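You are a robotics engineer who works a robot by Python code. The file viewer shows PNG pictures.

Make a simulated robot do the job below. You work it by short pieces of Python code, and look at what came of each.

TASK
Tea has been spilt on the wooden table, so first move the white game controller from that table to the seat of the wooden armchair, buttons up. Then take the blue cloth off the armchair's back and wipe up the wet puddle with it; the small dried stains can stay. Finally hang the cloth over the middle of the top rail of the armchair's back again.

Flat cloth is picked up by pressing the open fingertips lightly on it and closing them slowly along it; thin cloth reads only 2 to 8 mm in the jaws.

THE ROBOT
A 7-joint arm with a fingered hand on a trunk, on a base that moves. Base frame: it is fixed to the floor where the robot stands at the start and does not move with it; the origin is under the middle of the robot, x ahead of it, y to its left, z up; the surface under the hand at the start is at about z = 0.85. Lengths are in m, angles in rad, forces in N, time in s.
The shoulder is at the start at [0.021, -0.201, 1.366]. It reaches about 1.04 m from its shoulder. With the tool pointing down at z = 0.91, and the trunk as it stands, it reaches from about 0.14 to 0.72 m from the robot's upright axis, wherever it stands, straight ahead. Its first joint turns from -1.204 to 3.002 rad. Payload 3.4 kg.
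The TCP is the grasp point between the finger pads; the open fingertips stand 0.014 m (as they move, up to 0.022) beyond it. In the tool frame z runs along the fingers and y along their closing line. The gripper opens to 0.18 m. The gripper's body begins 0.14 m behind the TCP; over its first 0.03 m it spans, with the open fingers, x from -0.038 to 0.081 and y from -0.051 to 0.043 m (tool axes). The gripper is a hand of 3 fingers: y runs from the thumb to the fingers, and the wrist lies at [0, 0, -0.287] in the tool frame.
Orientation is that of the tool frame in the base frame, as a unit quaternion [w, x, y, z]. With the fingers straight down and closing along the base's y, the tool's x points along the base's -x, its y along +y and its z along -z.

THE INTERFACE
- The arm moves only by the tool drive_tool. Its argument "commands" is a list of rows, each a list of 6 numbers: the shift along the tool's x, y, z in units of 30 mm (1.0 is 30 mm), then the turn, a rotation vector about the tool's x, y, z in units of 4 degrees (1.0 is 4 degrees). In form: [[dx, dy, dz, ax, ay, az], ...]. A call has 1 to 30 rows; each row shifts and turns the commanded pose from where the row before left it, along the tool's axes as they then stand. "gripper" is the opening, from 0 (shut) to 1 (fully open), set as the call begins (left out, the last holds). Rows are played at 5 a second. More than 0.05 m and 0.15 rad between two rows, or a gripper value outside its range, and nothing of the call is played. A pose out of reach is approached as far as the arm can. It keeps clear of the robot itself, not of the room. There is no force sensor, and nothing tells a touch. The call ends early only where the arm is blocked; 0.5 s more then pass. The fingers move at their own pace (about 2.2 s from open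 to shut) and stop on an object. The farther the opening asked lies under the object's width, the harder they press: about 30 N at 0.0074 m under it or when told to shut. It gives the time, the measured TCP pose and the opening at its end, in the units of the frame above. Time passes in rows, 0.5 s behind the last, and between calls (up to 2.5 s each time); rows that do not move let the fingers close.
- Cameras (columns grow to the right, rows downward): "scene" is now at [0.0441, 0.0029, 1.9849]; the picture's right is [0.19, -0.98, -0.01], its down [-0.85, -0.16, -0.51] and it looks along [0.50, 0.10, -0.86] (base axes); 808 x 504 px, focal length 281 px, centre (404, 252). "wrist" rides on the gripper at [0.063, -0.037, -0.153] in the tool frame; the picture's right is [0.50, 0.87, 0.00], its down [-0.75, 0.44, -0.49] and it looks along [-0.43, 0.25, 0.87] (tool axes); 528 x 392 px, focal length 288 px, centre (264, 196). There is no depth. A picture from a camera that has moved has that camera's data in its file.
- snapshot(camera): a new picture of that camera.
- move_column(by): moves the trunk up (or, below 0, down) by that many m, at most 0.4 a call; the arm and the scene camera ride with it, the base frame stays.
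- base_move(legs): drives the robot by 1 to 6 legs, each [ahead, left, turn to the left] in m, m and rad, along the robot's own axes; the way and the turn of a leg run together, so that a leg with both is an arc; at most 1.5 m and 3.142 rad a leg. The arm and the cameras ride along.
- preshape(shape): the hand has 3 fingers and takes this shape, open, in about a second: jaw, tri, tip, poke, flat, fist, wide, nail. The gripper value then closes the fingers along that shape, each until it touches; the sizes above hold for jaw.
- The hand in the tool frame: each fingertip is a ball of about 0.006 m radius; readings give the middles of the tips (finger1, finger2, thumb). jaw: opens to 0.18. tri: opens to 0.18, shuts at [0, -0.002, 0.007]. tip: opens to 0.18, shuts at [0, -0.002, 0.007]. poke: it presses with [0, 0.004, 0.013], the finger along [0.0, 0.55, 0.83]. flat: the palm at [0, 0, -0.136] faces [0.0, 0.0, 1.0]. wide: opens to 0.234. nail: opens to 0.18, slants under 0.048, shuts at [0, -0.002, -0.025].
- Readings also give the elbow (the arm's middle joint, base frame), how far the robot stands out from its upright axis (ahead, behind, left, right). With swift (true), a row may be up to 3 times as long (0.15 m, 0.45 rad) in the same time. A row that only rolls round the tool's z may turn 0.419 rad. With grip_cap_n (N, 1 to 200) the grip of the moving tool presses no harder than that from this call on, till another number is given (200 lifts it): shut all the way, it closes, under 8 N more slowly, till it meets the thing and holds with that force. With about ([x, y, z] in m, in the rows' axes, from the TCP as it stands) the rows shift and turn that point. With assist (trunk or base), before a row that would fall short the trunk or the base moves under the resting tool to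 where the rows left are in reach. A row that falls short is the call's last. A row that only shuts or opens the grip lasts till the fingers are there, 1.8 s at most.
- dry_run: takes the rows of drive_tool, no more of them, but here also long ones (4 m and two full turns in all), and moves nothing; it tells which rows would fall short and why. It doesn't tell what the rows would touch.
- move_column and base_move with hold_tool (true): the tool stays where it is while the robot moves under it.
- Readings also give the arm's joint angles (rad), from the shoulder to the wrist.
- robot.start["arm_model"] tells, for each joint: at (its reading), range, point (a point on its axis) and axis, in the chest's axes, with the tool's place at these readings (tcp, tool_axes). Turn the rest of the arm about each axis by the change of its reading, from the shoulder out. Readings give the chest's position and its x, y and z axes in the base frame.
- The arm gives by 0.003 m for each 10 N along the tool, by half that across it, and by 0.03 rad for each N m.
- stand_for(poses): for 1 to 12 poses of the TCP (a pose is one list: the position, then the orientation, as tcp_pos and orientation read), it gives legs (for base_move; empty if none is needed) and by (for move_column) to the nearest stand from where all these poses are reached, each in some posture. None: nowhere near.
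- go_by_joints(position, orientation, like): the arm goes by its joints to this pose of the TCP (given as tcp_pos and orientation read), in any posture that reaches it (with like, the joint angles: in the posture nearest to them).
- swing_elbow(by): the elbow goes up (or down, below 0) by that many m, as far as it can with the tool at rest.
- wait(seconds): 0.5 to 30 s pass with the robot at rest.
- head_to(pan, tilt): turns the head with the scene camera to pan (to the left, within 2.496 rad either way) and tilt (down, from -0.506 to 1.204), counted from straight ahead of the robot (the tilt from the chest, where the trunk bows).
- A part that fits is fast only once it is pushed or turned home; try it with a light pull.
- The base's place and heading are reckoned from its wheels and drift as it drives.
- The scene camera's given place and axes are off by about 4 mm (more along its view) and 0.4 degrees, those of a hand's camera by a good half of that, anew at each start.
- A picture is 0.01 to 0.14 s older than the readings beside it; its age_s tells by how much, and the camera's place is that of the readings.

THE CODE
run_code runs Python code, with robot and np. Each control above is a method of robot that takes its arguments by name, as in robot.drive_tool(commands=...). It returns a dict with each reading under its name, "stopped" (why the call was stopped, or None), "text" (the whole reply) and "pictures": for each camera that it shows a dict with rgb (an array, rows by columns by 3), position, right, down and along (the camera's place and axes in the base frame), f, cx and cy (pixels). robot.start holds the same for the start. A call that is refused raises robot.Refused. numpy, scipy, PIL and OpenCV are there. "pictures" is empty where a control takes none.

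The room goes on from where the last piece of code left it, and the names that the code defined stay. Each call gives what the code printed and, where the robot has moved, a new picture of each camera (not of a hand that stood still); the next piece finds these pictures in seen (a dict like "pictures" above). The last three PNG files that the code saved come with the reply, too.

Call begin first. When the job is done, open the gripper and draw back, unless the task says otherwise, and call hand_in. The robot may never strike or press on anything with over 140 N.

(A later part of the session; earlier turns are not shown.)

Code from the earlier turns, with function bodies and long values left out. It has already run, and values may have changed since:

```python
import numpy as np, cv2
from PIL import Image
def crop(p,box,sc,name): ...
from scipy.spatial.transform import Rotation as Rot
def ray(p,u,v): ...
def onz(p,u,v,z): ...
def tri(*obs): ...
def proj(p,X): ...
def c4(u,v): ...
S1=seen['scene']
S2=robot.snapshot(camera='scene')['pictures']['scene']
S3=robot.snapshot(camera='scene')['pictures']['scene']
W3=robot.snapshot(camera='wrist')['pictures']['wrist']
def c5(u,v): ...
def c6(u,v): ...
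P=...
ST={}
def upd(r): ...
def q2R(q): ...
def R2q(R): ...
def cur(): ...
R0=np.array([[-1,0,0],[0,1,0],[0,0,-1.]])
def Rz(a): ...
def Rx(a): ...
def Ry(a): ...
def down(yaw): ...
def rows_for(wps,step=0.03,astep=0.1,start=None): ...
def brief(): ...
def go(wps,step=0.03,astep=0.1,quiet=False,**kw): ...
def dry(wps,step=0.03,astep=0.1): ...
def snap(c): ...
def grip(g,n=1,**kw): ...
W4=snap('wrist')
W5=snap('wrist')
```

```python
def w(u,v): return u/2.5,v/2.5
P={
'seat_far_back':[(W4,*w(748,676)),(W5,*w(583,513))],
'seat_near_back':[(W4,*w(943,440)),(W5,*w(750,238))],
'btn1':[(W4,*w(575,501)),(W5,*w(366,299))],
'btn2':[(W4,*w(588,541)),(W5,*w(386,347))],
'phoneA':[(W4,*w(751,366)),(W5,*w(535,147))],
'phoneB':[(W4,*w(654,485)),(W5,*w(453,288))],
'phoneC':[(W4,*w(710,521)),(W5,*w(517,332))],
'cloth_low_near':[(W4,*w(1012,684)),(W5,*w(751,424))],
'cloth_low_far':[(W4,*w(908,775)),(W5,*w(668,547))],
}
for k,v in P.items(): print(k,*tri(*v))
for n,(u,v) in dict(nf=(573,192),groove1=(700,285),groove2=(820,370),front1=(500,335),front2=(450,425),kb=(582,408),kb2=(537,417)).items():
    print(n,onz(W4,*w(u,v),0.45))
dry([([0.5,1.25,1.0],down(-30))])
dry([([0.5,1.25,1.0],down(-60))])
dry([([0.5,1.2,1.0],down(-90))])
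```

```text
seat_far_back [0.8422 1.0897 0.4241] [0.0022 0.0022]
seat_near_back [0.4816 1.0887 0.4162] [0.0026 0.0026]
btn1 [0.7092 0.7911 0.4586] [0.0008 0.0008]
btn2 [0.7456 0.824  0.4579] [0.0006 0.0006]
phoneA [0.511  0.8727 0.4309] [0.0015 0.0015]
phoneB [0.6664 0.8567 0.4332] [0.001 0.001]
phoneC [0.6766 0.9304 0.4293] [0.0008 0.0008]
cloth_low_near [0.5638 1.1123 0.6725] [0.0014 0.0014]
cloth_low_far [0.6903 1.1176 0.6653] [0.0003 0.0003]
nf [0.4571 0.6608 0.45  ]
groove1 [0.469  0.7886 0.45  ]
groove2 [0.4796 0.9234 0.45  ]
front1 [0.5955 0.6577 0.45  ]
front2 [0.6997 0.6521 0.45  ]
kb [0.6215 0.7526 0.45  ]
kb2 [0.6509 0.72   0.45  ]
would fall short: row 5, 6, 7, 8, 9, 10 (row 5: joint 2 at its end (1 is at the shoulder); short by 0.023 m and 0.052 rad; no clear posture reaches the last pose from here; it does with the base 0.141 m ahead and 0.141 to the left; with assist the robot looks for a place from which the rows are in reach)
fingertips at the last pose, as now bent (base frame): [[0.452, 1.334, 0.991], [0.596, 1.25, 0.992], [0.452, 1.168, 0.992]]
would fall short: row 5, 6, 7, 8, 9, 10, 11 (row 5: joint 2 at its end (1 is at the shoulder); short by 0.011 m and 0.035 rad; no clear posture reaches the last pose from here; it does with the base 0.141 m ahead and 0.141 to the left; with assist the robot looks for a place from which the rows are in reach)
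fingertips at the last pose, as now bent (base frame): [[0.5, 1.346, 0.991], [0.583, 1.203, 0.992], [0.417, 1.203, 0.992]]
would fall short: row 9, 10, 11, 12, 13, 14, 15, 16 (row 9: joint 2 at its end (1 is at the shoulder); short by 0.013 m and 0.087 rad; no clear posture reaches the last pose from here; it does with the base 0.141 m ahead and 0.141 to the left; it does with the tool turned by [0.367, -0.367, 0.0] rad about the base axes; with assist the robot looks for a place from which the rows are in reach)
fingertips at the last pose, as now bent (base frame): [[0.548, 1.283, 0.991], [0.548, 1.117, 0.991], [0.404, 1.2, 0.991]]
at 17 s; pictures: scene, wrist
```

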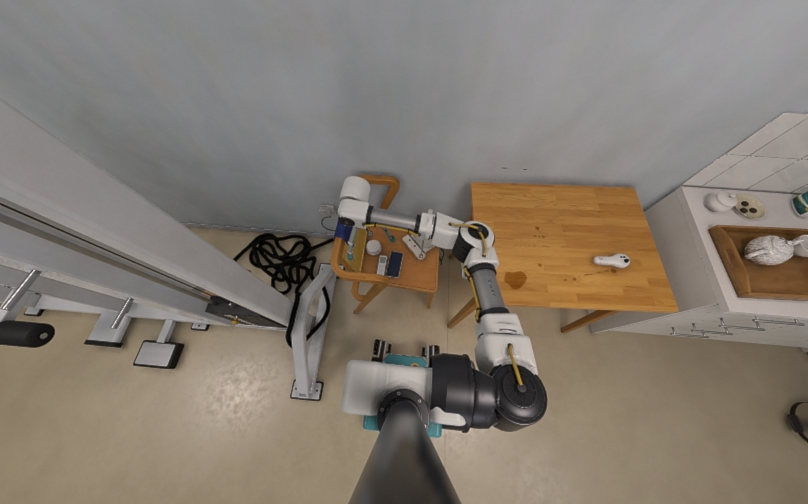

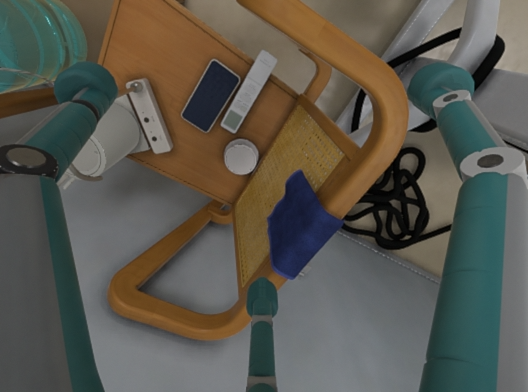

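```python
go([([0.45,0.65,1.1],down(0))])
r=upd(robot.base_move(legs=[[0,-0.62,0]])); brief()
r=upd(robot.head_to(pan=0.0,tilt=1.1))
for yaw in (90,-90):
    dry([([0.53,-0.02,1.05],down(yaw)),([0.53,-0.02,0.87],down(yaw))])
```

```text
t 20.1 tcp [0.4493 0.651  1.099 ] z [ 0.004  0.    -1.   ] y [-0.002  1.    -0.   ] w 0.1798 stopped None
   q [1.375, 0.764, -1.272, 2.115, 1.522, -1.782, -0.257] elbow [0.2594, 0.342, 1.3132] base [-0.0502, 0.7947, -0.004] trunk [-0.472, 0.071]
t 24.0 tcp [0.4455 0.0424 1.0995] z [ 0.002 -0.004 -1.   ] y [ 0.002  1.    -0.004] w 0.1798 stopped None
   q [1.375, 0.763, -1.272, 2.115, 1.522, -1.784, -0.255] elbow [0.2555, -0.2678, 1.3172] base [-0.0549, 0.1819, -0.01] trunk [-0.47, 0.072]
every row is in reach
fingertips at the last pose, as now bent (base frame): [[0.48, -0.102, 0.863], [0.48, 0.064, 0.862], [0.624, -0.018, 0.862]]
every row is in reach
fingertips at the last pose, as now bent (base frame): [[0.576, 0.064, 0.862], [0.576, -0.102, 0.862], [0.432, -0.019, 0.863]]
at 25 s; pictures: scene, wrist
```

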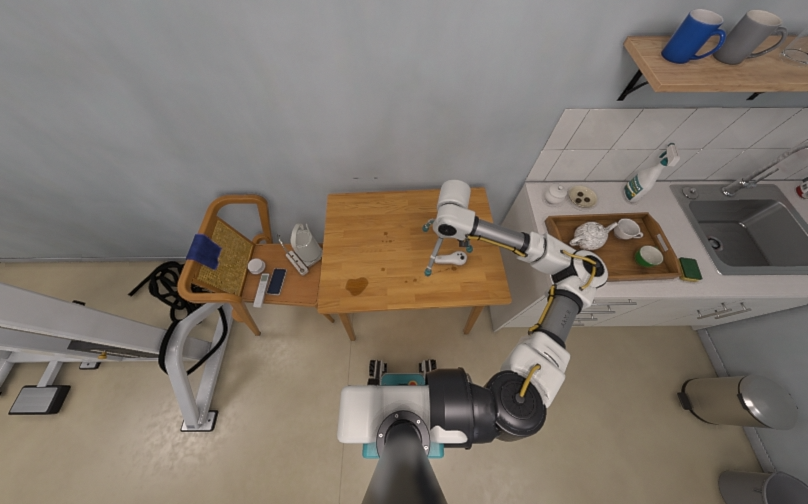

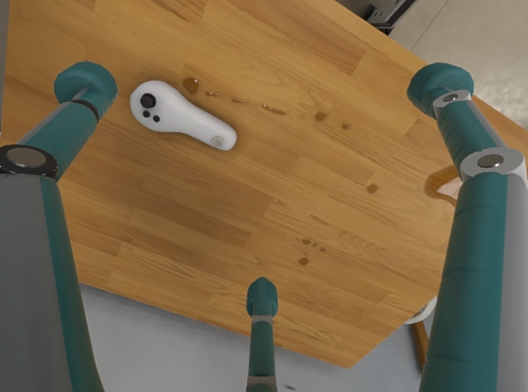

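```python
W6=seen['wrist']
go([([0.50,-0.03,1.0],down(-90))])
W7=snap('wrist')
go([([0.53,-0.10,0.94],down(-90))])
W8=snap('wrist')
crop(W6,(100,40,300,190),6,'a.png');crop(W7,(0,0,528,392),2.5,'b.png');crop(W8,(0,0,528,392),2.5,'c.png')
```

```text
t 29.4 tcp [ 0.5008 -0.0297  0.9996] z [ 0.0028  0.     -1.    ] y [1.     0.0014 0.0028] w 0.1798 stopped None
   q [1.187, 0.806, -1.278, 1.911, 1.318, -1.665, 1.04] elbow [0.2315, -0.2793, 1.2658] base [-0.0526, 0.1823, -0.009] trunk [-0.47, 0.072]
t 30.8 tcp [ 0.5269 -0.0982  0.9395] z [-0.0042  0.0014 -1.    ] y [ 1.      0.     -0.0042] w 0.1798 stopped None
   q [1.127, 0.85, -1.314, 1.73, 1.271, -1.534, 0.834] elbow [0.215, -0.2913, 1.2523] base [-0.0526, 0.1822, -0.009] trunk [-0.47, 0.072]
at 31 s; pictures: scene, wrist, a.png, b.png, c.png
```

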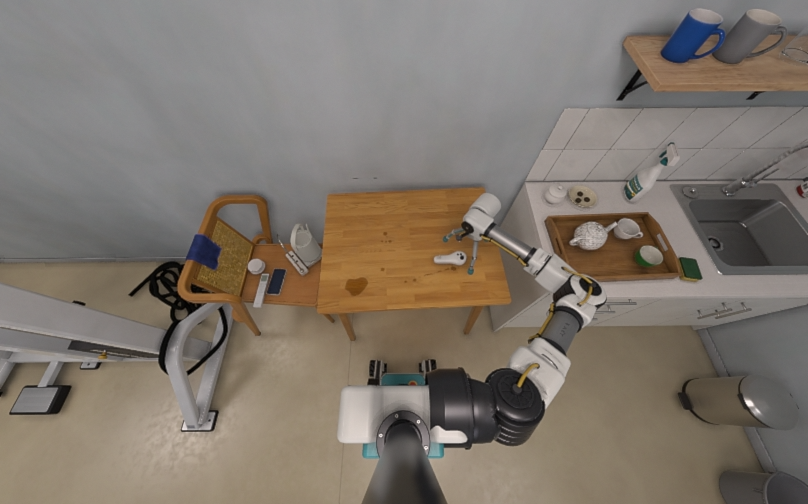

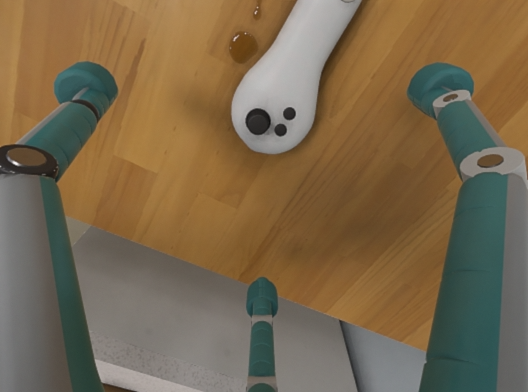

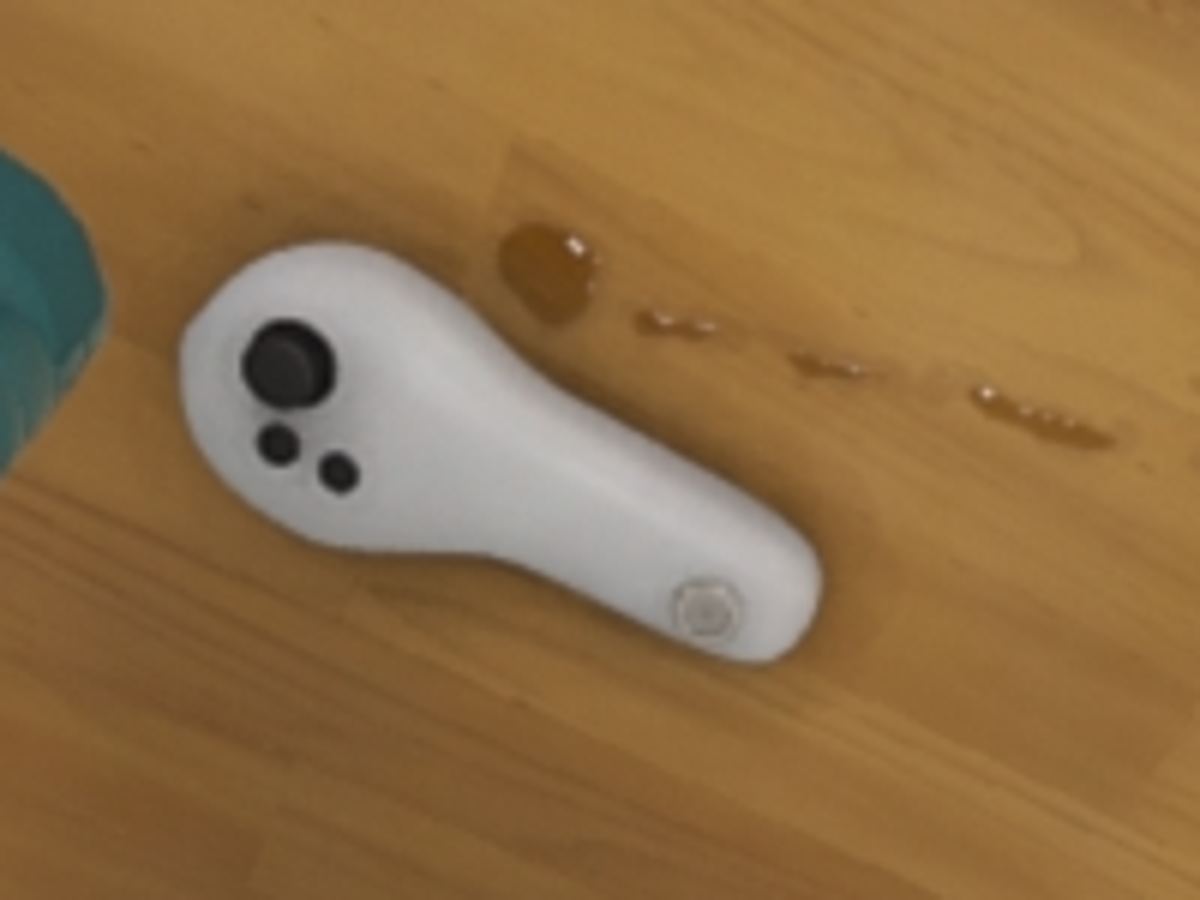

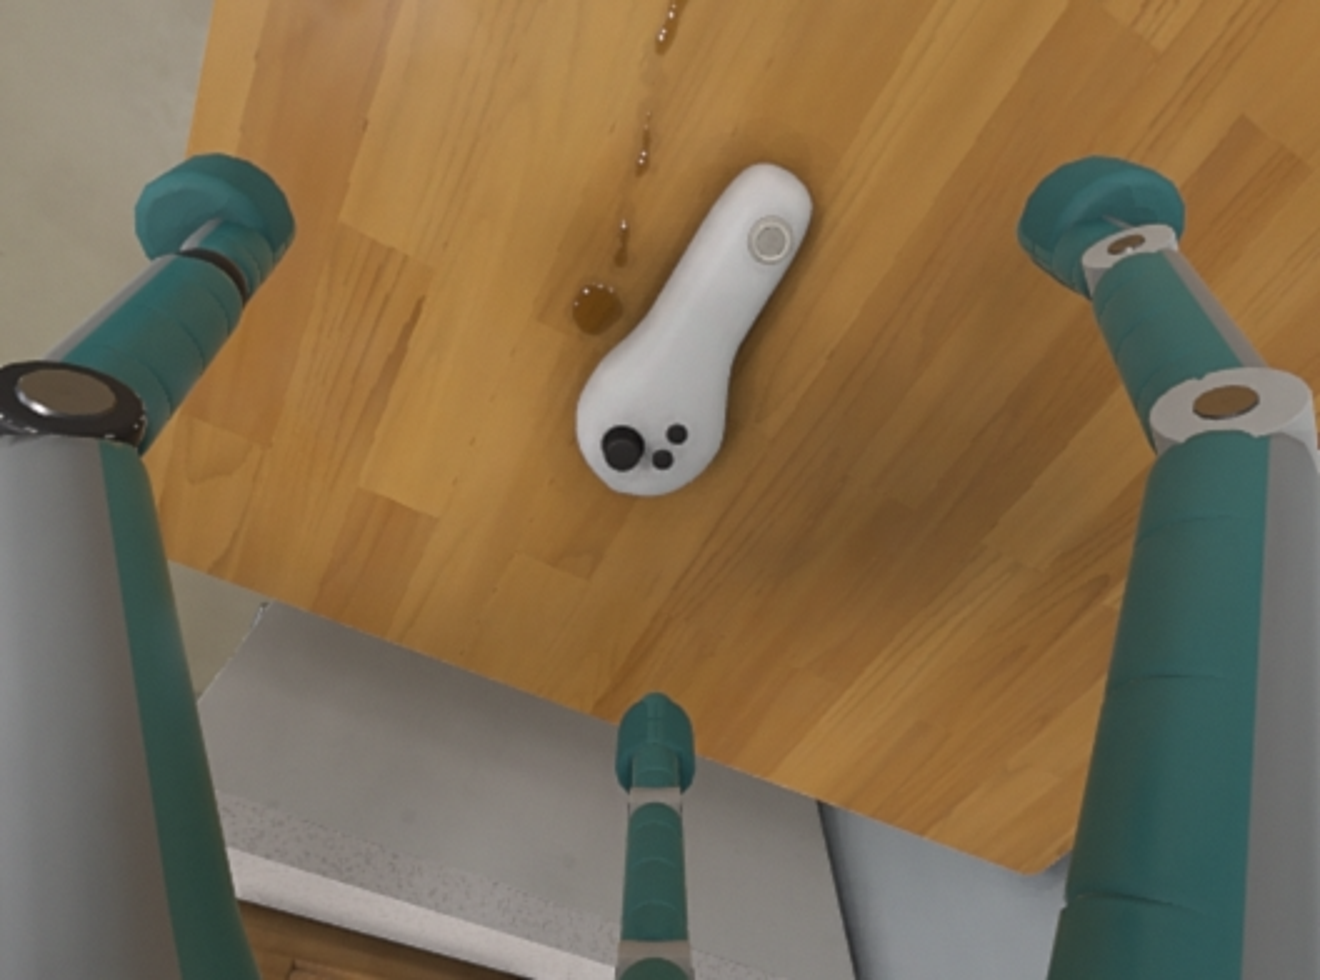

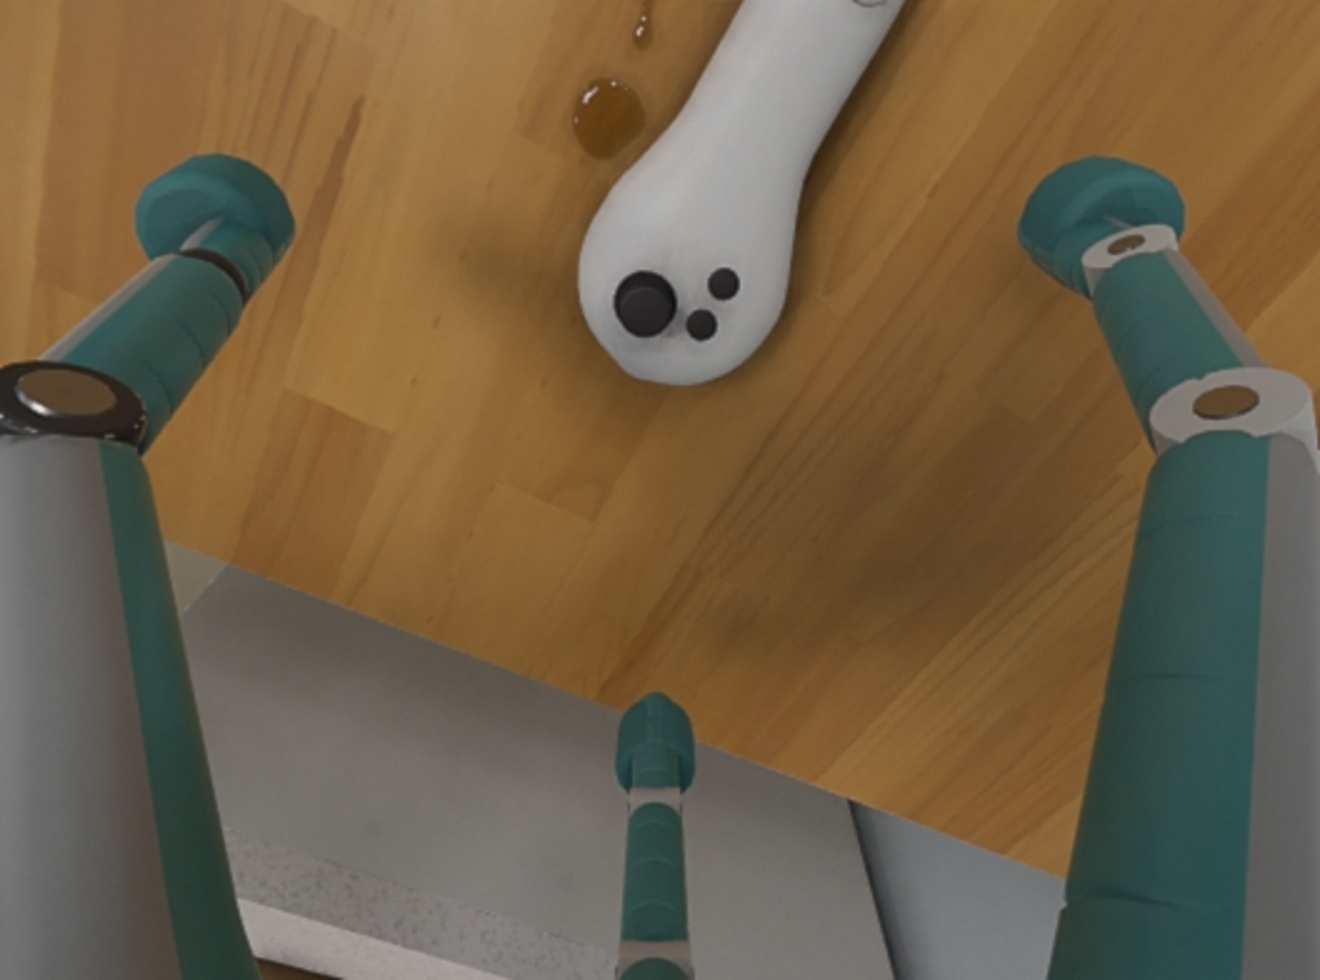

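```python
def a6(u,v): return 100+u/6,40+v/6
P={
'b1':[(W6,*a6(278,444)),(W7,*w(662,459)),(W8,*w(702,324))],
'b2':[(W6,*a6(339,472)),(W7,*w(677,434)),(W8,*w(724,284))],
'stick':[(W6,*a6(280,370)),(W7,*w(622,453)),(W8,*w(647,312))],
'logo':[(W6,*a6(707,612)),(W7,*w(771,241))],
'drop':[(W6,*a6(548,272)),(W7,*w(595,308)),(W8,*w(608,118))],
'woodc':[(W7,*w(588,578)),(W8,*w(592,520))],
'woodd':[(W7,*w(436,517)),(W8,*w(392,433))],
}
for k,v in P.items(): print(k,*tri(*v))
def topview(p,z,x0,x1,y0,y1,ppm=3000,grid=0.02):
    # picture: up=+x, left=+y
    H=int((x1-x0)*ppm);Wd=int((y1-y0)*ppm)
    yy,xx=np.meshgrid(y1-(np.arange(Wd)+.5)/ppm,x1-(np.arange(H)+.5)/ppm)
    X=np.stack([xx,yy,np.full_like(xx,z)],-1)-p['position']
    d=X@p['along']
    u=p['cx']+p['f']*(X@p['right'])/d-.5;v=p['cy']+p['f']*(X@p['down'])/d-.5
    im=cv2.remap(p['rgb'],u.astype('f'),v.astype('f'),cv2.INTER_CUBIC)
    if grid:
        ov=im.copy()
        for x in np.arange(np.ceil(x0/grid)*grid,x1,grid):
            r_=int((x1-x)*ppm);cv2.line(ov,(0,r_),(Wd,r_),(0,255,255),1);cv2.putText(im,'%.2f'%x,(2,r_-2),0,0.4,(255,255,255),1);cv2.putText(ov,'%.2f'%x,(2,r_-2),0,0.4,(255,255,255),1)
        for y in np.arange(np.ceil(y0/grid)*grid,y1,grid):
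            c=int((y1-y)*ppm);cv2.line(ov,(c,0),(c,H),(0,255,255),1);cv2.putText(im,'%.2f'%y,(c+2,12),0,0.4,(255,255,255),1);cv2.putText(ov,'%.2f'%y,(c+2,12),0,0.4,(255,255,255),1)
        im=cv2.addWeighted(im,0.7,ov,0.3,0)
    return im
ims=[topview(p,0.867,0.47,0.59,-0.12,0.10,3500) for p in (W6,W7,W8)]
Image.fromarray(np.vstack(ims)).save('a.png')
```

```text
b1 [ 0.5304 -0.0812  0.8902] [0.0007 0.0003 0.0007]
b2 [ 0.5298 -0.0684  0.8902] [0.0005 0.0001 0.0006]
stick [ 0.5144 -0.0849  0.8942] [0.0003 0.0006 0.0008]
logo [0.522  0.0111 0.8824] [0.0004 0.0004]
drop [ 0.4809 -0.0509  0.8518] [0.0007 0.001  0.0008]
woodc [ 0.5421 -0.177   0.8514] [0.0002 0.0002]
woodd [ 0.4607 -0.1833  0.8481] [0.0008 0.0008]
at 31 s; pictures: a.png
```

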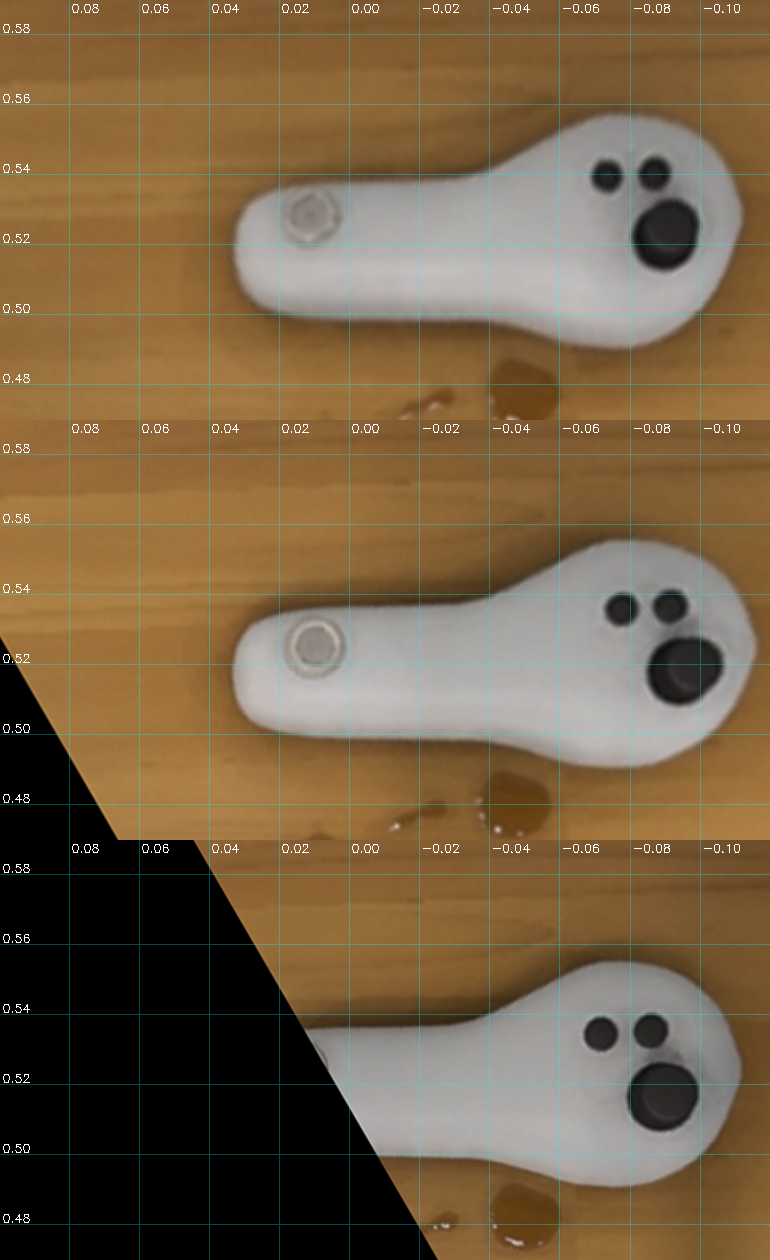

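```python
go([([0.526,-0.02,0.96],down(-90))])
grip(0.45); Wa=snap('wrist')
grip(0.2); Wb=snap('wrist')
grip(0.0); Wc=snap('wrist')
grip(0.4)
crop(Wb,(0,0,528,392),2,'a.png');crop(Wc,(0,0,528,392),2,'b.png')
```

```text
t 31.9 tcp [ 0.5277 -0.0206  0.9596] z [ 0.  0. -1.] y [1.     0.0014 0.    ] w 0.1798 stopped None
   q [1.154, 0.731, -1.307, 1.772, 1.258, -1.609, 0.981] elbow [0.2435, -0.2557, 1.2455] base [-0.0526, 0.1823, -0.009] trunk [-0.47, 0.072]
t 34.2 tcp [ 0.5276 -0.0206  0.9595] z [-0.0014  0.0014 -1.    ] y [ 1.      0.0014 -0.0014] w 0.0805 stopped None
   q [1.152, 0.731, -1.307, 1.772, 1.26, -1.609, 0.979] elbow [0.2435, -0.2557, 1.2455] base [-0.0527, 0.1823, -0.009] trunk [-0.47, 0.072]
   tips [[0.0396, 0.0236, 0.0059], [-0.0407, 0.0231, 0.0073], [0.0002, -0.0471, 0.0082]]
t 35.9 tcp [ 0.5276 -0.0208  0.9595] z [-0.0014  0.0014 -1.    ] y [ 1.      0.0014 -0.0014] w 0.0365 stopped None
   q [1.152, 0.731, -1.307, 1.772, 1.26, -1.609, 0.979] elbow [0.2435, -0.2557, 1.2455] base [-0.0527, 0.1822, -0.009] trunk [-0.47, 0.072]
   tips [[0.0202, 0.0119, 0.0072], [-0.0203, 0.0122, 0.0074], [0.0001, -0.0239, 0.0064]]
t 38.0 tcp [ 0.5276 -0.0207  0.9595] z [-0.0014  0.0014 -1.    ] y [ 1.      0.0014 -0.0014] w 0.0001 stopped None
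   q [1.152, 0.731, -1.307, 1.772, 1.26, -1.609, 0.979] elbow [0.2435, -0.2557, 1.2455] base [-0.0527, 0.1822, -0.009] trunk [-0.47, 0.072]
   tips [[0.0029, 0.0041, 0.0072], [-0.003, 0.0037, 0.0076], [-0.0002, -0.0008, 0.005]]
t 39.1 tcp [ 0.5276 -0.0207  0.9595] z [-0.0014  0.0014 -1.    ] y [ 1.      0.0014 -0.0014] w 0.0714 stopped None
   q [1.152, 0.731, -1.307, 1.772, 1.26, -1.609, 0.979] elbow [0.2435, -0.2557, 1.2455] base [-0.0527, 0.1823, -0.009] trunk [-0.47, 0.072]
   tips [[0.0357, 0.0203, 0.0076], [-0.0358, 0.0208, 0.0086], [0.0003, -0.0425, 0.0062]]
at 39 s; pictures: scene, wrist, a.png, b.png
```

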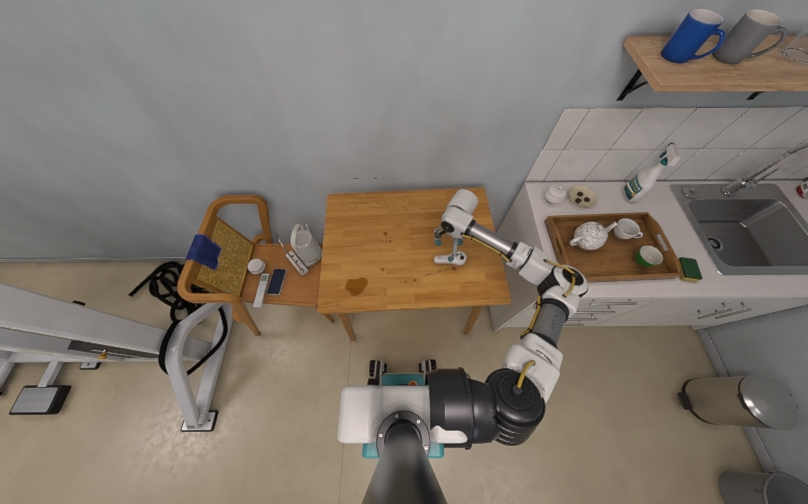

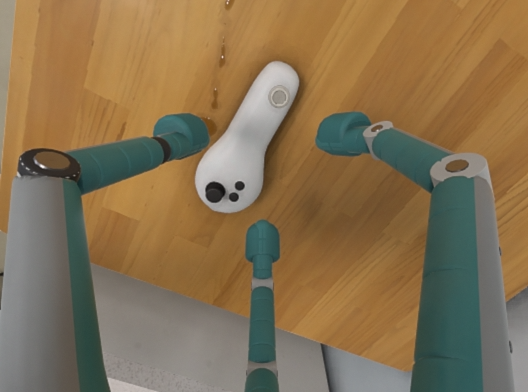

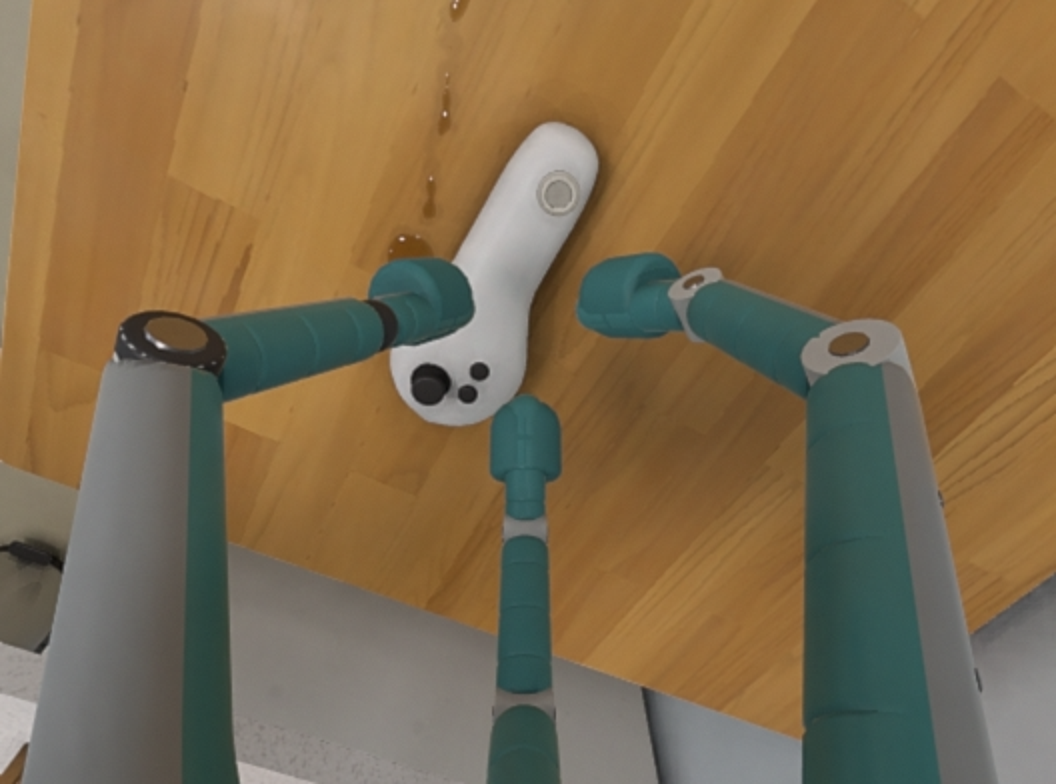

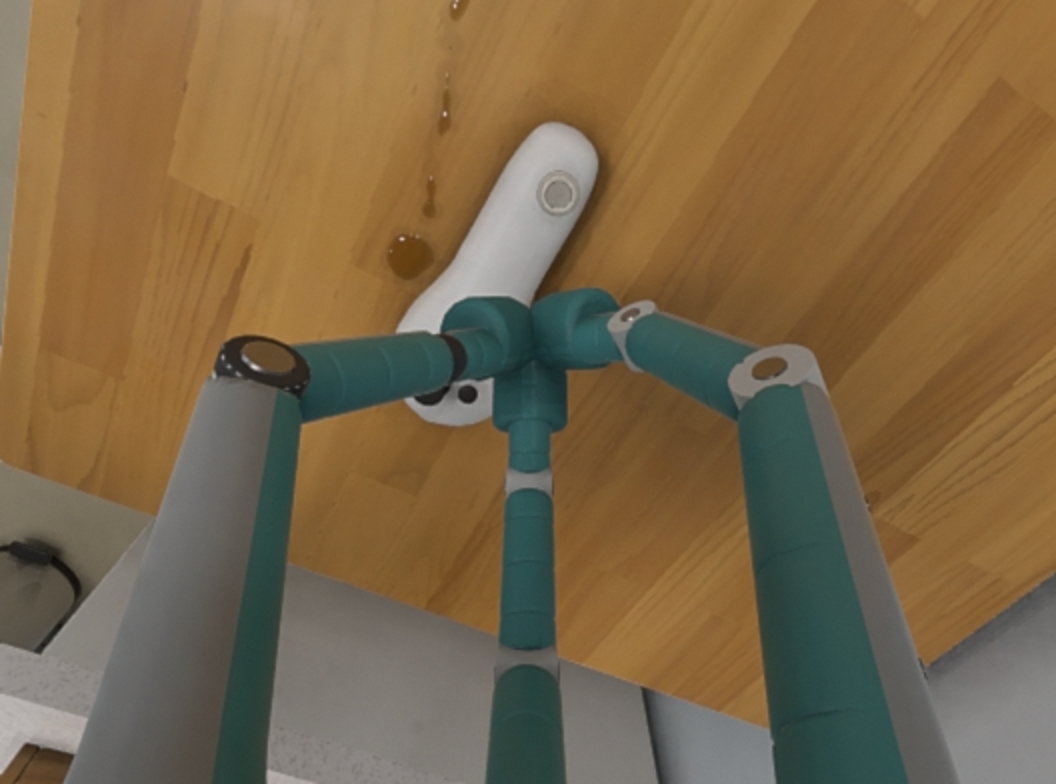

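```python
go([([0.507,-0.026,0.96],down(0)),([0.507,-0.026,0.95],down(86))],astep=0.14,gripper=0.55)
Wa=snap('wrist')
Image.fromarray(topview(Wa,0.867,0.45,0.59,-0.12,0.10,3500)).save('a.png')
go([([0.507,-0.026,0.905],down(86))],step=0.015)
crop(snap('wrist'),(0,0,528,392),2,'b.png')
```

```text
t 44.3 tcp [ 0.5055 -0.0257  0.9501] z [ 0.  0. -1.] y [-0.9977  0.0678  0.    ] w 0.0982 stopped None
   q [1.304, 0.798, -1.548, 1.85, 1.339, -1.466, -2.019] elbow [0.2397, -0.2775, 1.2857] base [-0.0526, 0.1823, -0.009] trunk [-0.47, 0.072]
t 45.7 tcp [ 0.5073 -0.025   0.9061] z [ 0.  0. -1.] y [-0.9976  0.0693  0.    ] w 0.0982 stopped None
   q [1.239, 0.77, -1.573, 1.791, 1.279, -1.401, -2.035] elbow [0.2454, -0.2669, 1.2643] base [-0.0526, 0.1822, -0.009] trunk [-0.47, 0.072]
at 46 s; pictures: scene, wrist, a.png, b.png
```

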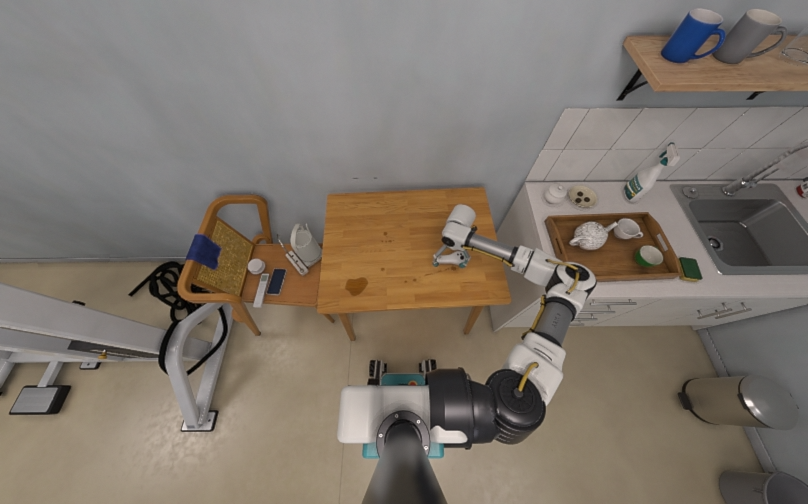

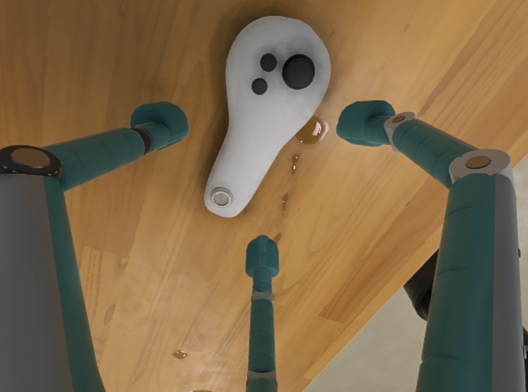

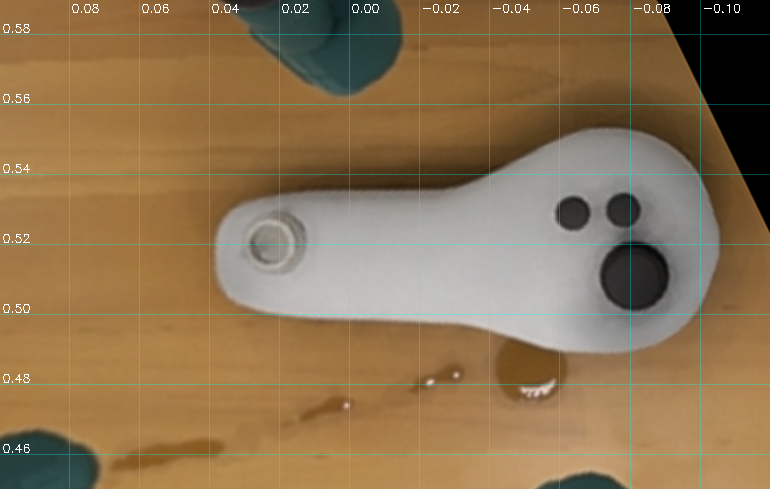

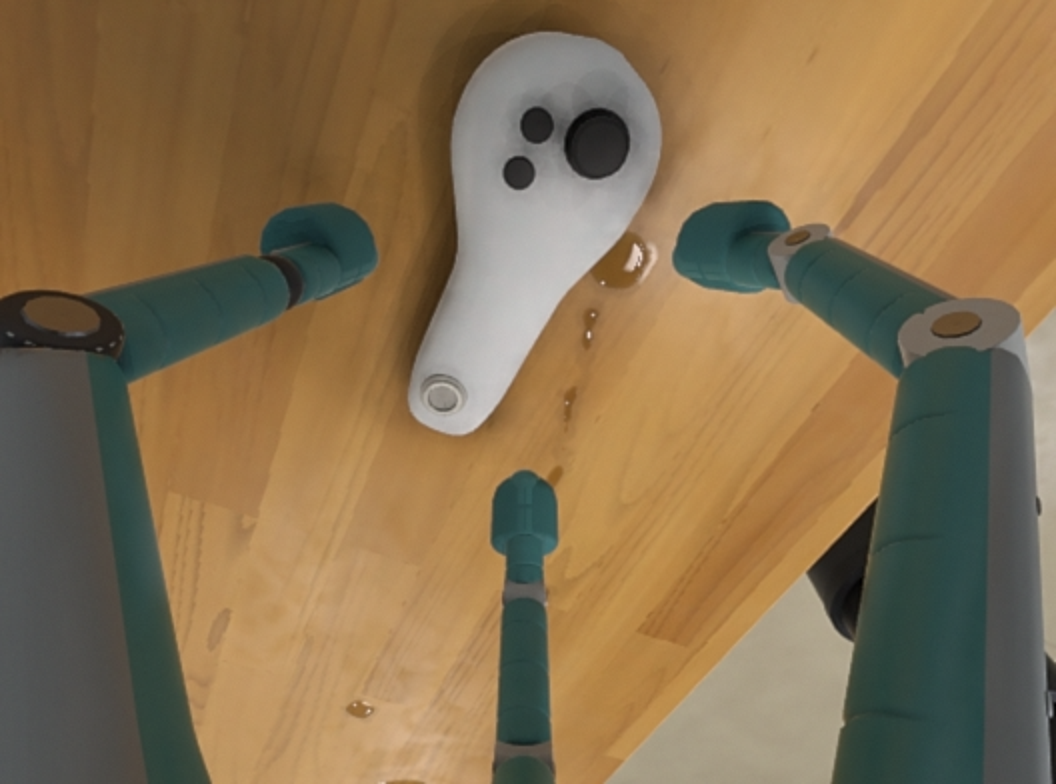

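```python
go([([0.506,-0.022,0.871],down(86))],step=0.01)
Wpre=snap('wrist')
grip(0.42)
grip(0.0,n=3,grip_cap_n=18)
Wg=snap('wrist'); GP=cur()
crop(Wpre,(0,0,528,392),2,'a.png');crop(Wg,(0,0,528,392),2,'b.png')
```

```text
t 47.1 tcp [ 0.5053 -0.0224  0.8699] z [ 0.  0. -1.] y [-0.9976  0.0693  0.    ] w 0.0982 stopped None
   q [1.189, 0.747, -1.592, 1.745, 1.234, -1.351, -2.042] elbow [0.2432, -0.2596, 1.2493] base [-0.0526, 0.1823, -0.009] trunk [-0.47, 0.072]
t 48.1 tcp [ 0.5054 -0.0226  0.8698] z [ 0.  0. -1.] y [-0.9976  0.0693  0.    ] w 0.0754 stopped None
   q [1.189, 0.749, -1.592, 1.745, 1.232, -1.351, -2.042] elbow [0.2432, -0.2596, 1.2493] base [-0.0527, 0.1823, -0.009] trunk [-0.47, 0.072]
   tips [[0.0377, 0.0215, 0.0068], [-0.0383, 0.022, 0.0075], [0.0001, -0.0433, 0.0078]]
t 50.8 tcp [ 0.5055 -0.0226  0.8699] z [ 0.  0. -1.] y [-0.9976  0.0693  0.    ] w 0.039 stopped None
   q [1.189, 0.749, -1.592, 1.747, 1.232, -1.351, -2.042] elbow [0.2432, -0.2596, 1.2493] base [-0.0527, 0.1822, -0.009] trunk [-0.47, 0.072]
   tips [[0.0104, 0.0075, 0.0095], [-0.0153, 0.0094, 0.0082], [0.0, -0.0397, 0.0076]]
at 51 s; pictures: scene, wrist, a.png, b.png
```

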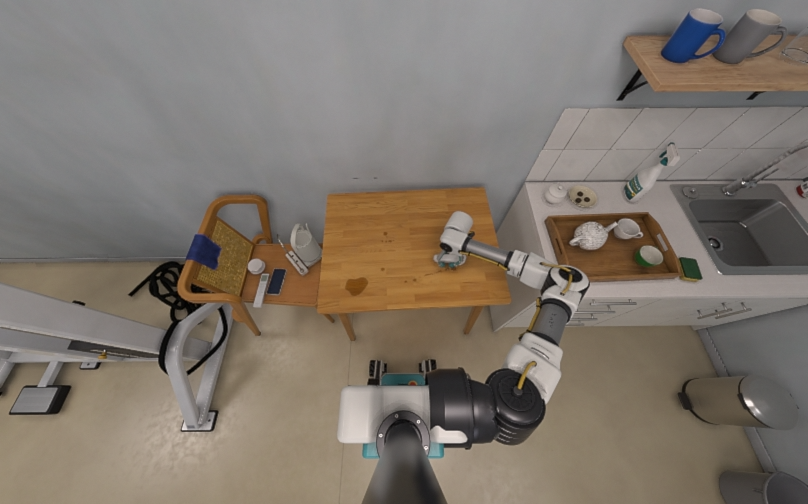

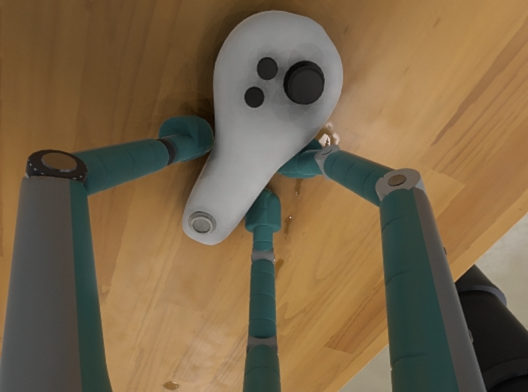

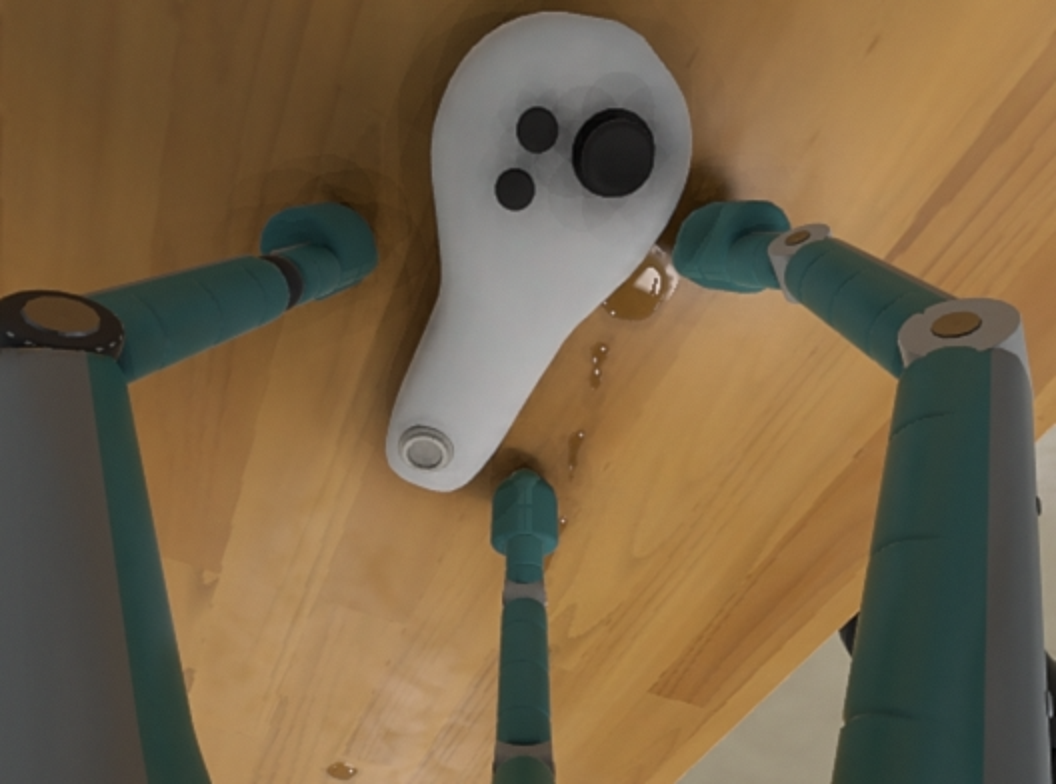

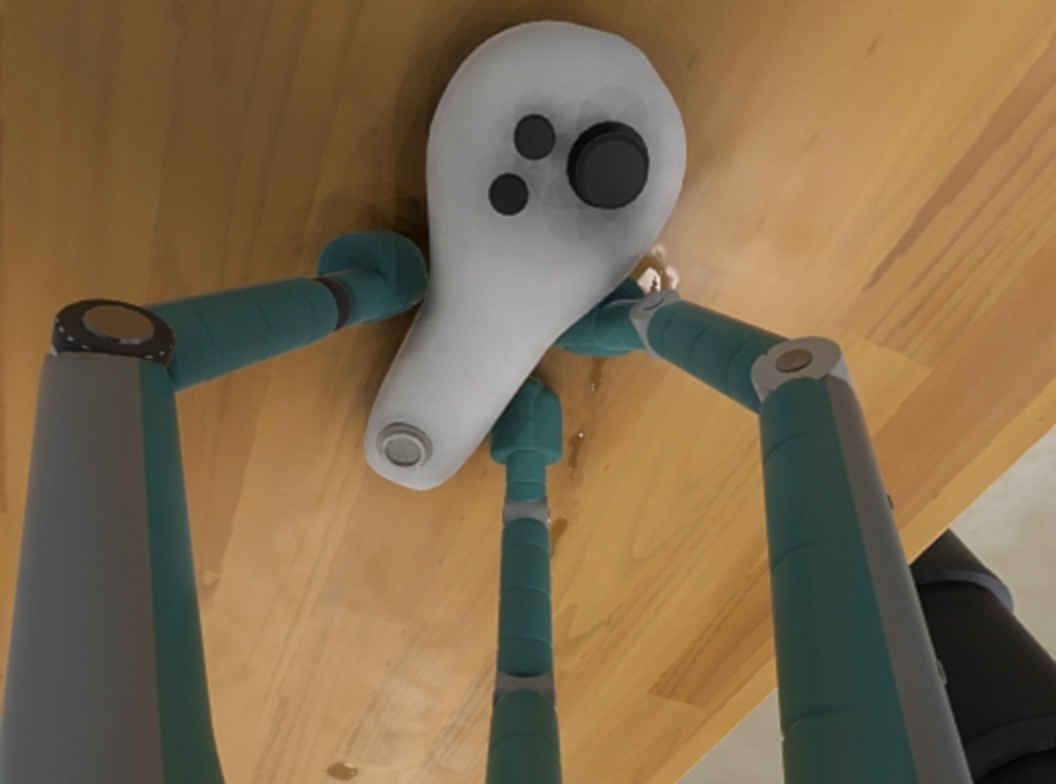

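```python
go([([0.5055,-0.0226,0.90],down(86))],step=0.008)
Wl=snap('wrist');print(ST['fingertips'])
upd(robot.wait(seconds=1.5)); brief()
Wl2=snap('wrist')
crop(Wl,(0,0,528,392),2,'a.png');crop(Wl2,(0,0,528,392),2,'b.png')
```

```text
t 52.1 tcp [ 0.5056 -0.0231  0.9   ] z [ 0.  0. -1.] y [-0.9976  0.0693  0.    ] w 0.0363 stopped None
   q [1.223, 0.768, -1.567, 1.791, 1.265, -1.398, -2.032] elbow [0.2435, -0.2664, 1.261] base [-0.0526, 0.1823, -0.009] trunk [-0.47, 0.072]
[[0.0009, 0.0056, 0.0063], [-0.0058, 0.0045, 0.0036], [-0.0005, -0.0379, 0.0073]]
t 53.6 tcp [ 0.5057 -0.0232  0.9002] z [-0.0028  0.0001 -1.    ] y [-0.9976  0.0693  0.0028] w 0.0362 stopped None
   q [1.223, 0.768, -1.567, 1.791, 1.267, -1.4, -2.032] elbow [0.2435, -0.2664, 1.261] base [-0.0527, 0.1823, -0.009] trunk [-0.47, 0.072]
at 54 s; pictures: scene, wrist, a.png, b.png
```

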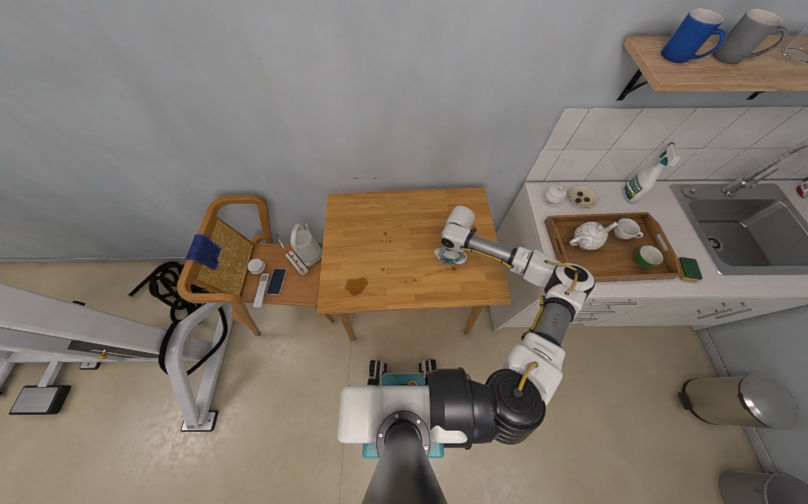

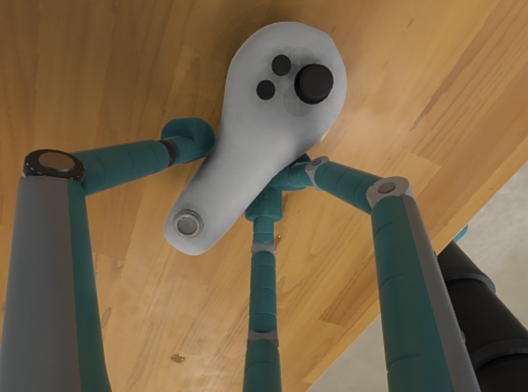

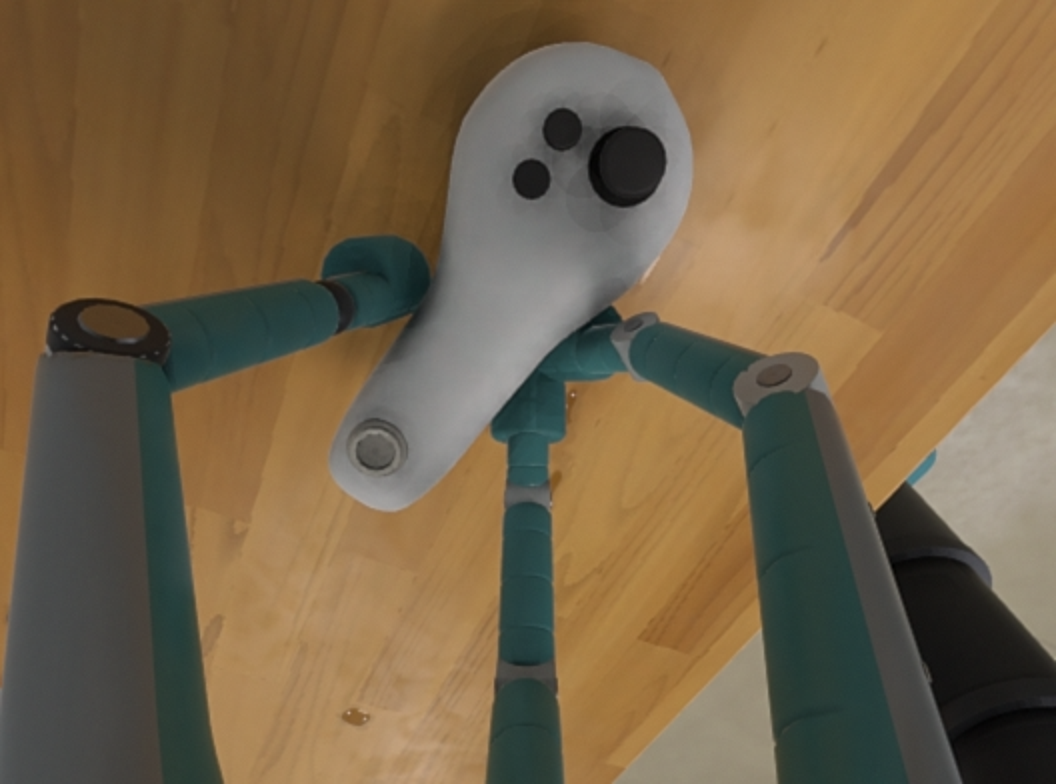

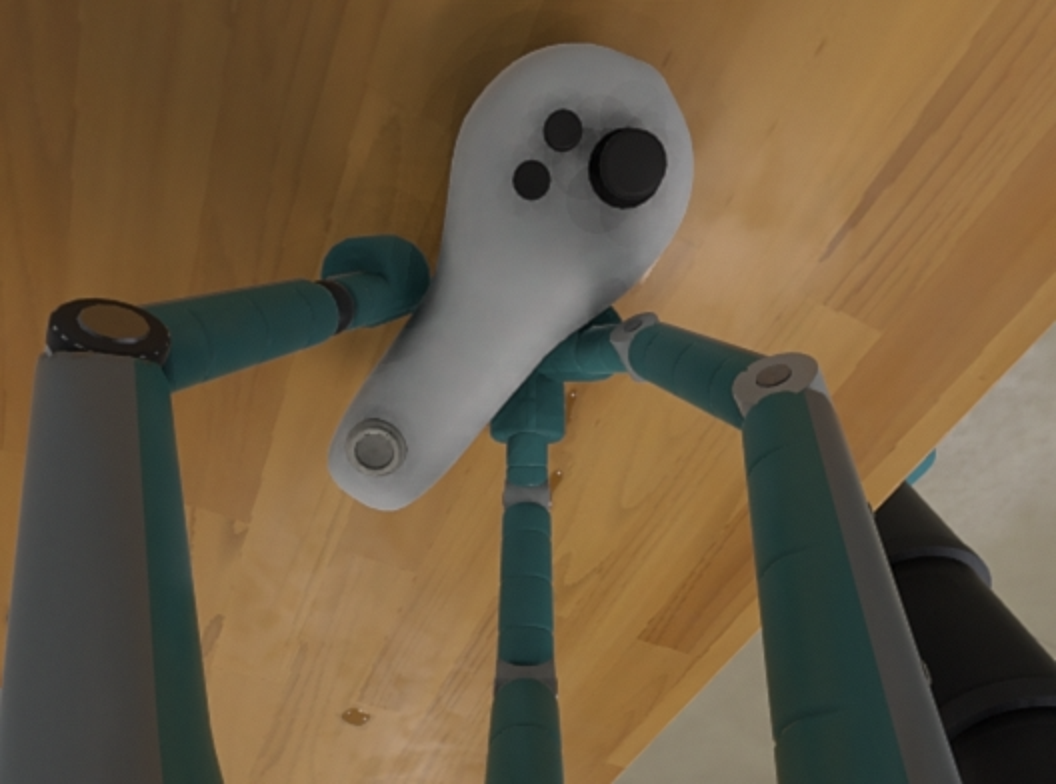

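```python
from scipy.optimize import least_squares
M=np.array([[0.5304,-0.0812,0.8902],[0.5298,-0.0684,0.8902],[0.5144,-0.0849,0.8942],[0.522,0.0111,0.8824]])
def feats(p,guess):
    g=p['rgb'].astype(float).mean(2);out=[]
    for (u,v),rad in zip(guess[:3],(12,12,24)):
        for it in range(3):
            yy,xx=np.mgrid[:g.shape[0],:g.shape[1]]
            m=((xx+.5-u)**2+(yy+.5-v)**2<rad**2)&(g<65)
            u,v=xx[m].mean()+.5,yy[m].mean()+.5
        out.append((u,v))
    return out+[guess[3]]
def fit(p,uv):
    c=M.mean(0)
    def f(x):
        X=(M-c)@Rot.from_rotvec(x[:3]).as_matrix().T+c+x[3:]
        return np.concatenate([proj(p,a)-b for a,b in zip(X,uv)]+[x[:3]*1.0])
    r=least_squares(f,np.zeros(6));X=(M-c)@Rot.from_rotvec(r.x[:3]).as_matrix().T+c+r.x[3:]
    print('rot',np.degrees(r.x[:3]),'shift',r.x[3:],'res',np.abs(r.fun).max(),'dz',(X-M)[:,2]);return r.x
fit(Wpre,feats(Wpre,[(268,65),(257,94),(307,76),(213.3,224)]))
fit(Wg,feats(Wg,[(267,68),(254,97),(304,82),(201.5,222.5)]))
for p in (Wl,Wl2):
    uv=feats(p,[(281,65),(266,90),(314,83),(187.5,225)]);print(np.array(uv).ravel());fit(p,uv)
go([([0.5055,-0.0226,0.915],down(86))],step=0.008)
for i in range(3):
    p=snap('wrist');uv=feats(p,[(281,65),(266,90),(314,83),(187.5,225)]);print(np.array(uv).ravel());upd(robot.wait(seconds=3))
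print(ST['fingertips'])
```

```text
rot [-1.5678  9.4099 -0.513 ] shift [0.0013 0.0023 0.0016] res 0.3340634823582036 dz [0.0013 0.001  0.0039 0.0002]
rot [-0.6508  8.8375 -4.6048] shift [0.0031 0.0041 0.0008] res 0.47103713023921046 dz [0.0002 0.0001 0.0027 0.    ]
[281.7479  65.1128 265.8477  89.6026 312.337   82.3196 187.5    225.    ]
rot [ 16.6505 -15.6138 -12.944 ] shift [-0.      0.0005  0.0222] res 0.8659575294473143 dz [0.0157 0.0195 0.0105 0.043 ]
[282.3711  65.9026 265.9393  90.0443 312.087   82.7478 187.5    225.    ]
rot [ 16.8737 -16.8387 -13.2327] shift [-0.0001  0.0006  0.0218] res 0.9093462700294594 dz [0.0152 0.0191 0.0097 0.0431]
t 54.7 tcp [ 0.5054 -0.0214  0.915 ] z [-0.0028  0.0001 -1.    ] y [-0.9976  0.0693  0.0028] w 0.0362 stopped None
   q [1.241, 0.775, -1.553, 1.81, 1.283, -1.424, -2.026] elbow [0.2456, -0.2715, 1.2697] base [-0.0527, 0.1823, -0.009] trunk [-0.47, 0.072]
[282.3424  65.644  266.015   89.8588 312.339   82.7777 187.5    225.    ]
[282.7392  66.3199 266.1457  90.3775 312.291   83.6134 187.5    225.    ]
[282.6467  66.2826 266.1457  90.3775 312.3197  83.6311 187.5    225.    ]
[[0.0001, 0.0052, 0.0062], [-0.0078, 0.0042, 0.0048], [-0.0009, -0.0378, 0.0059]]
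at 64 s; pictures: scene, wrist
```

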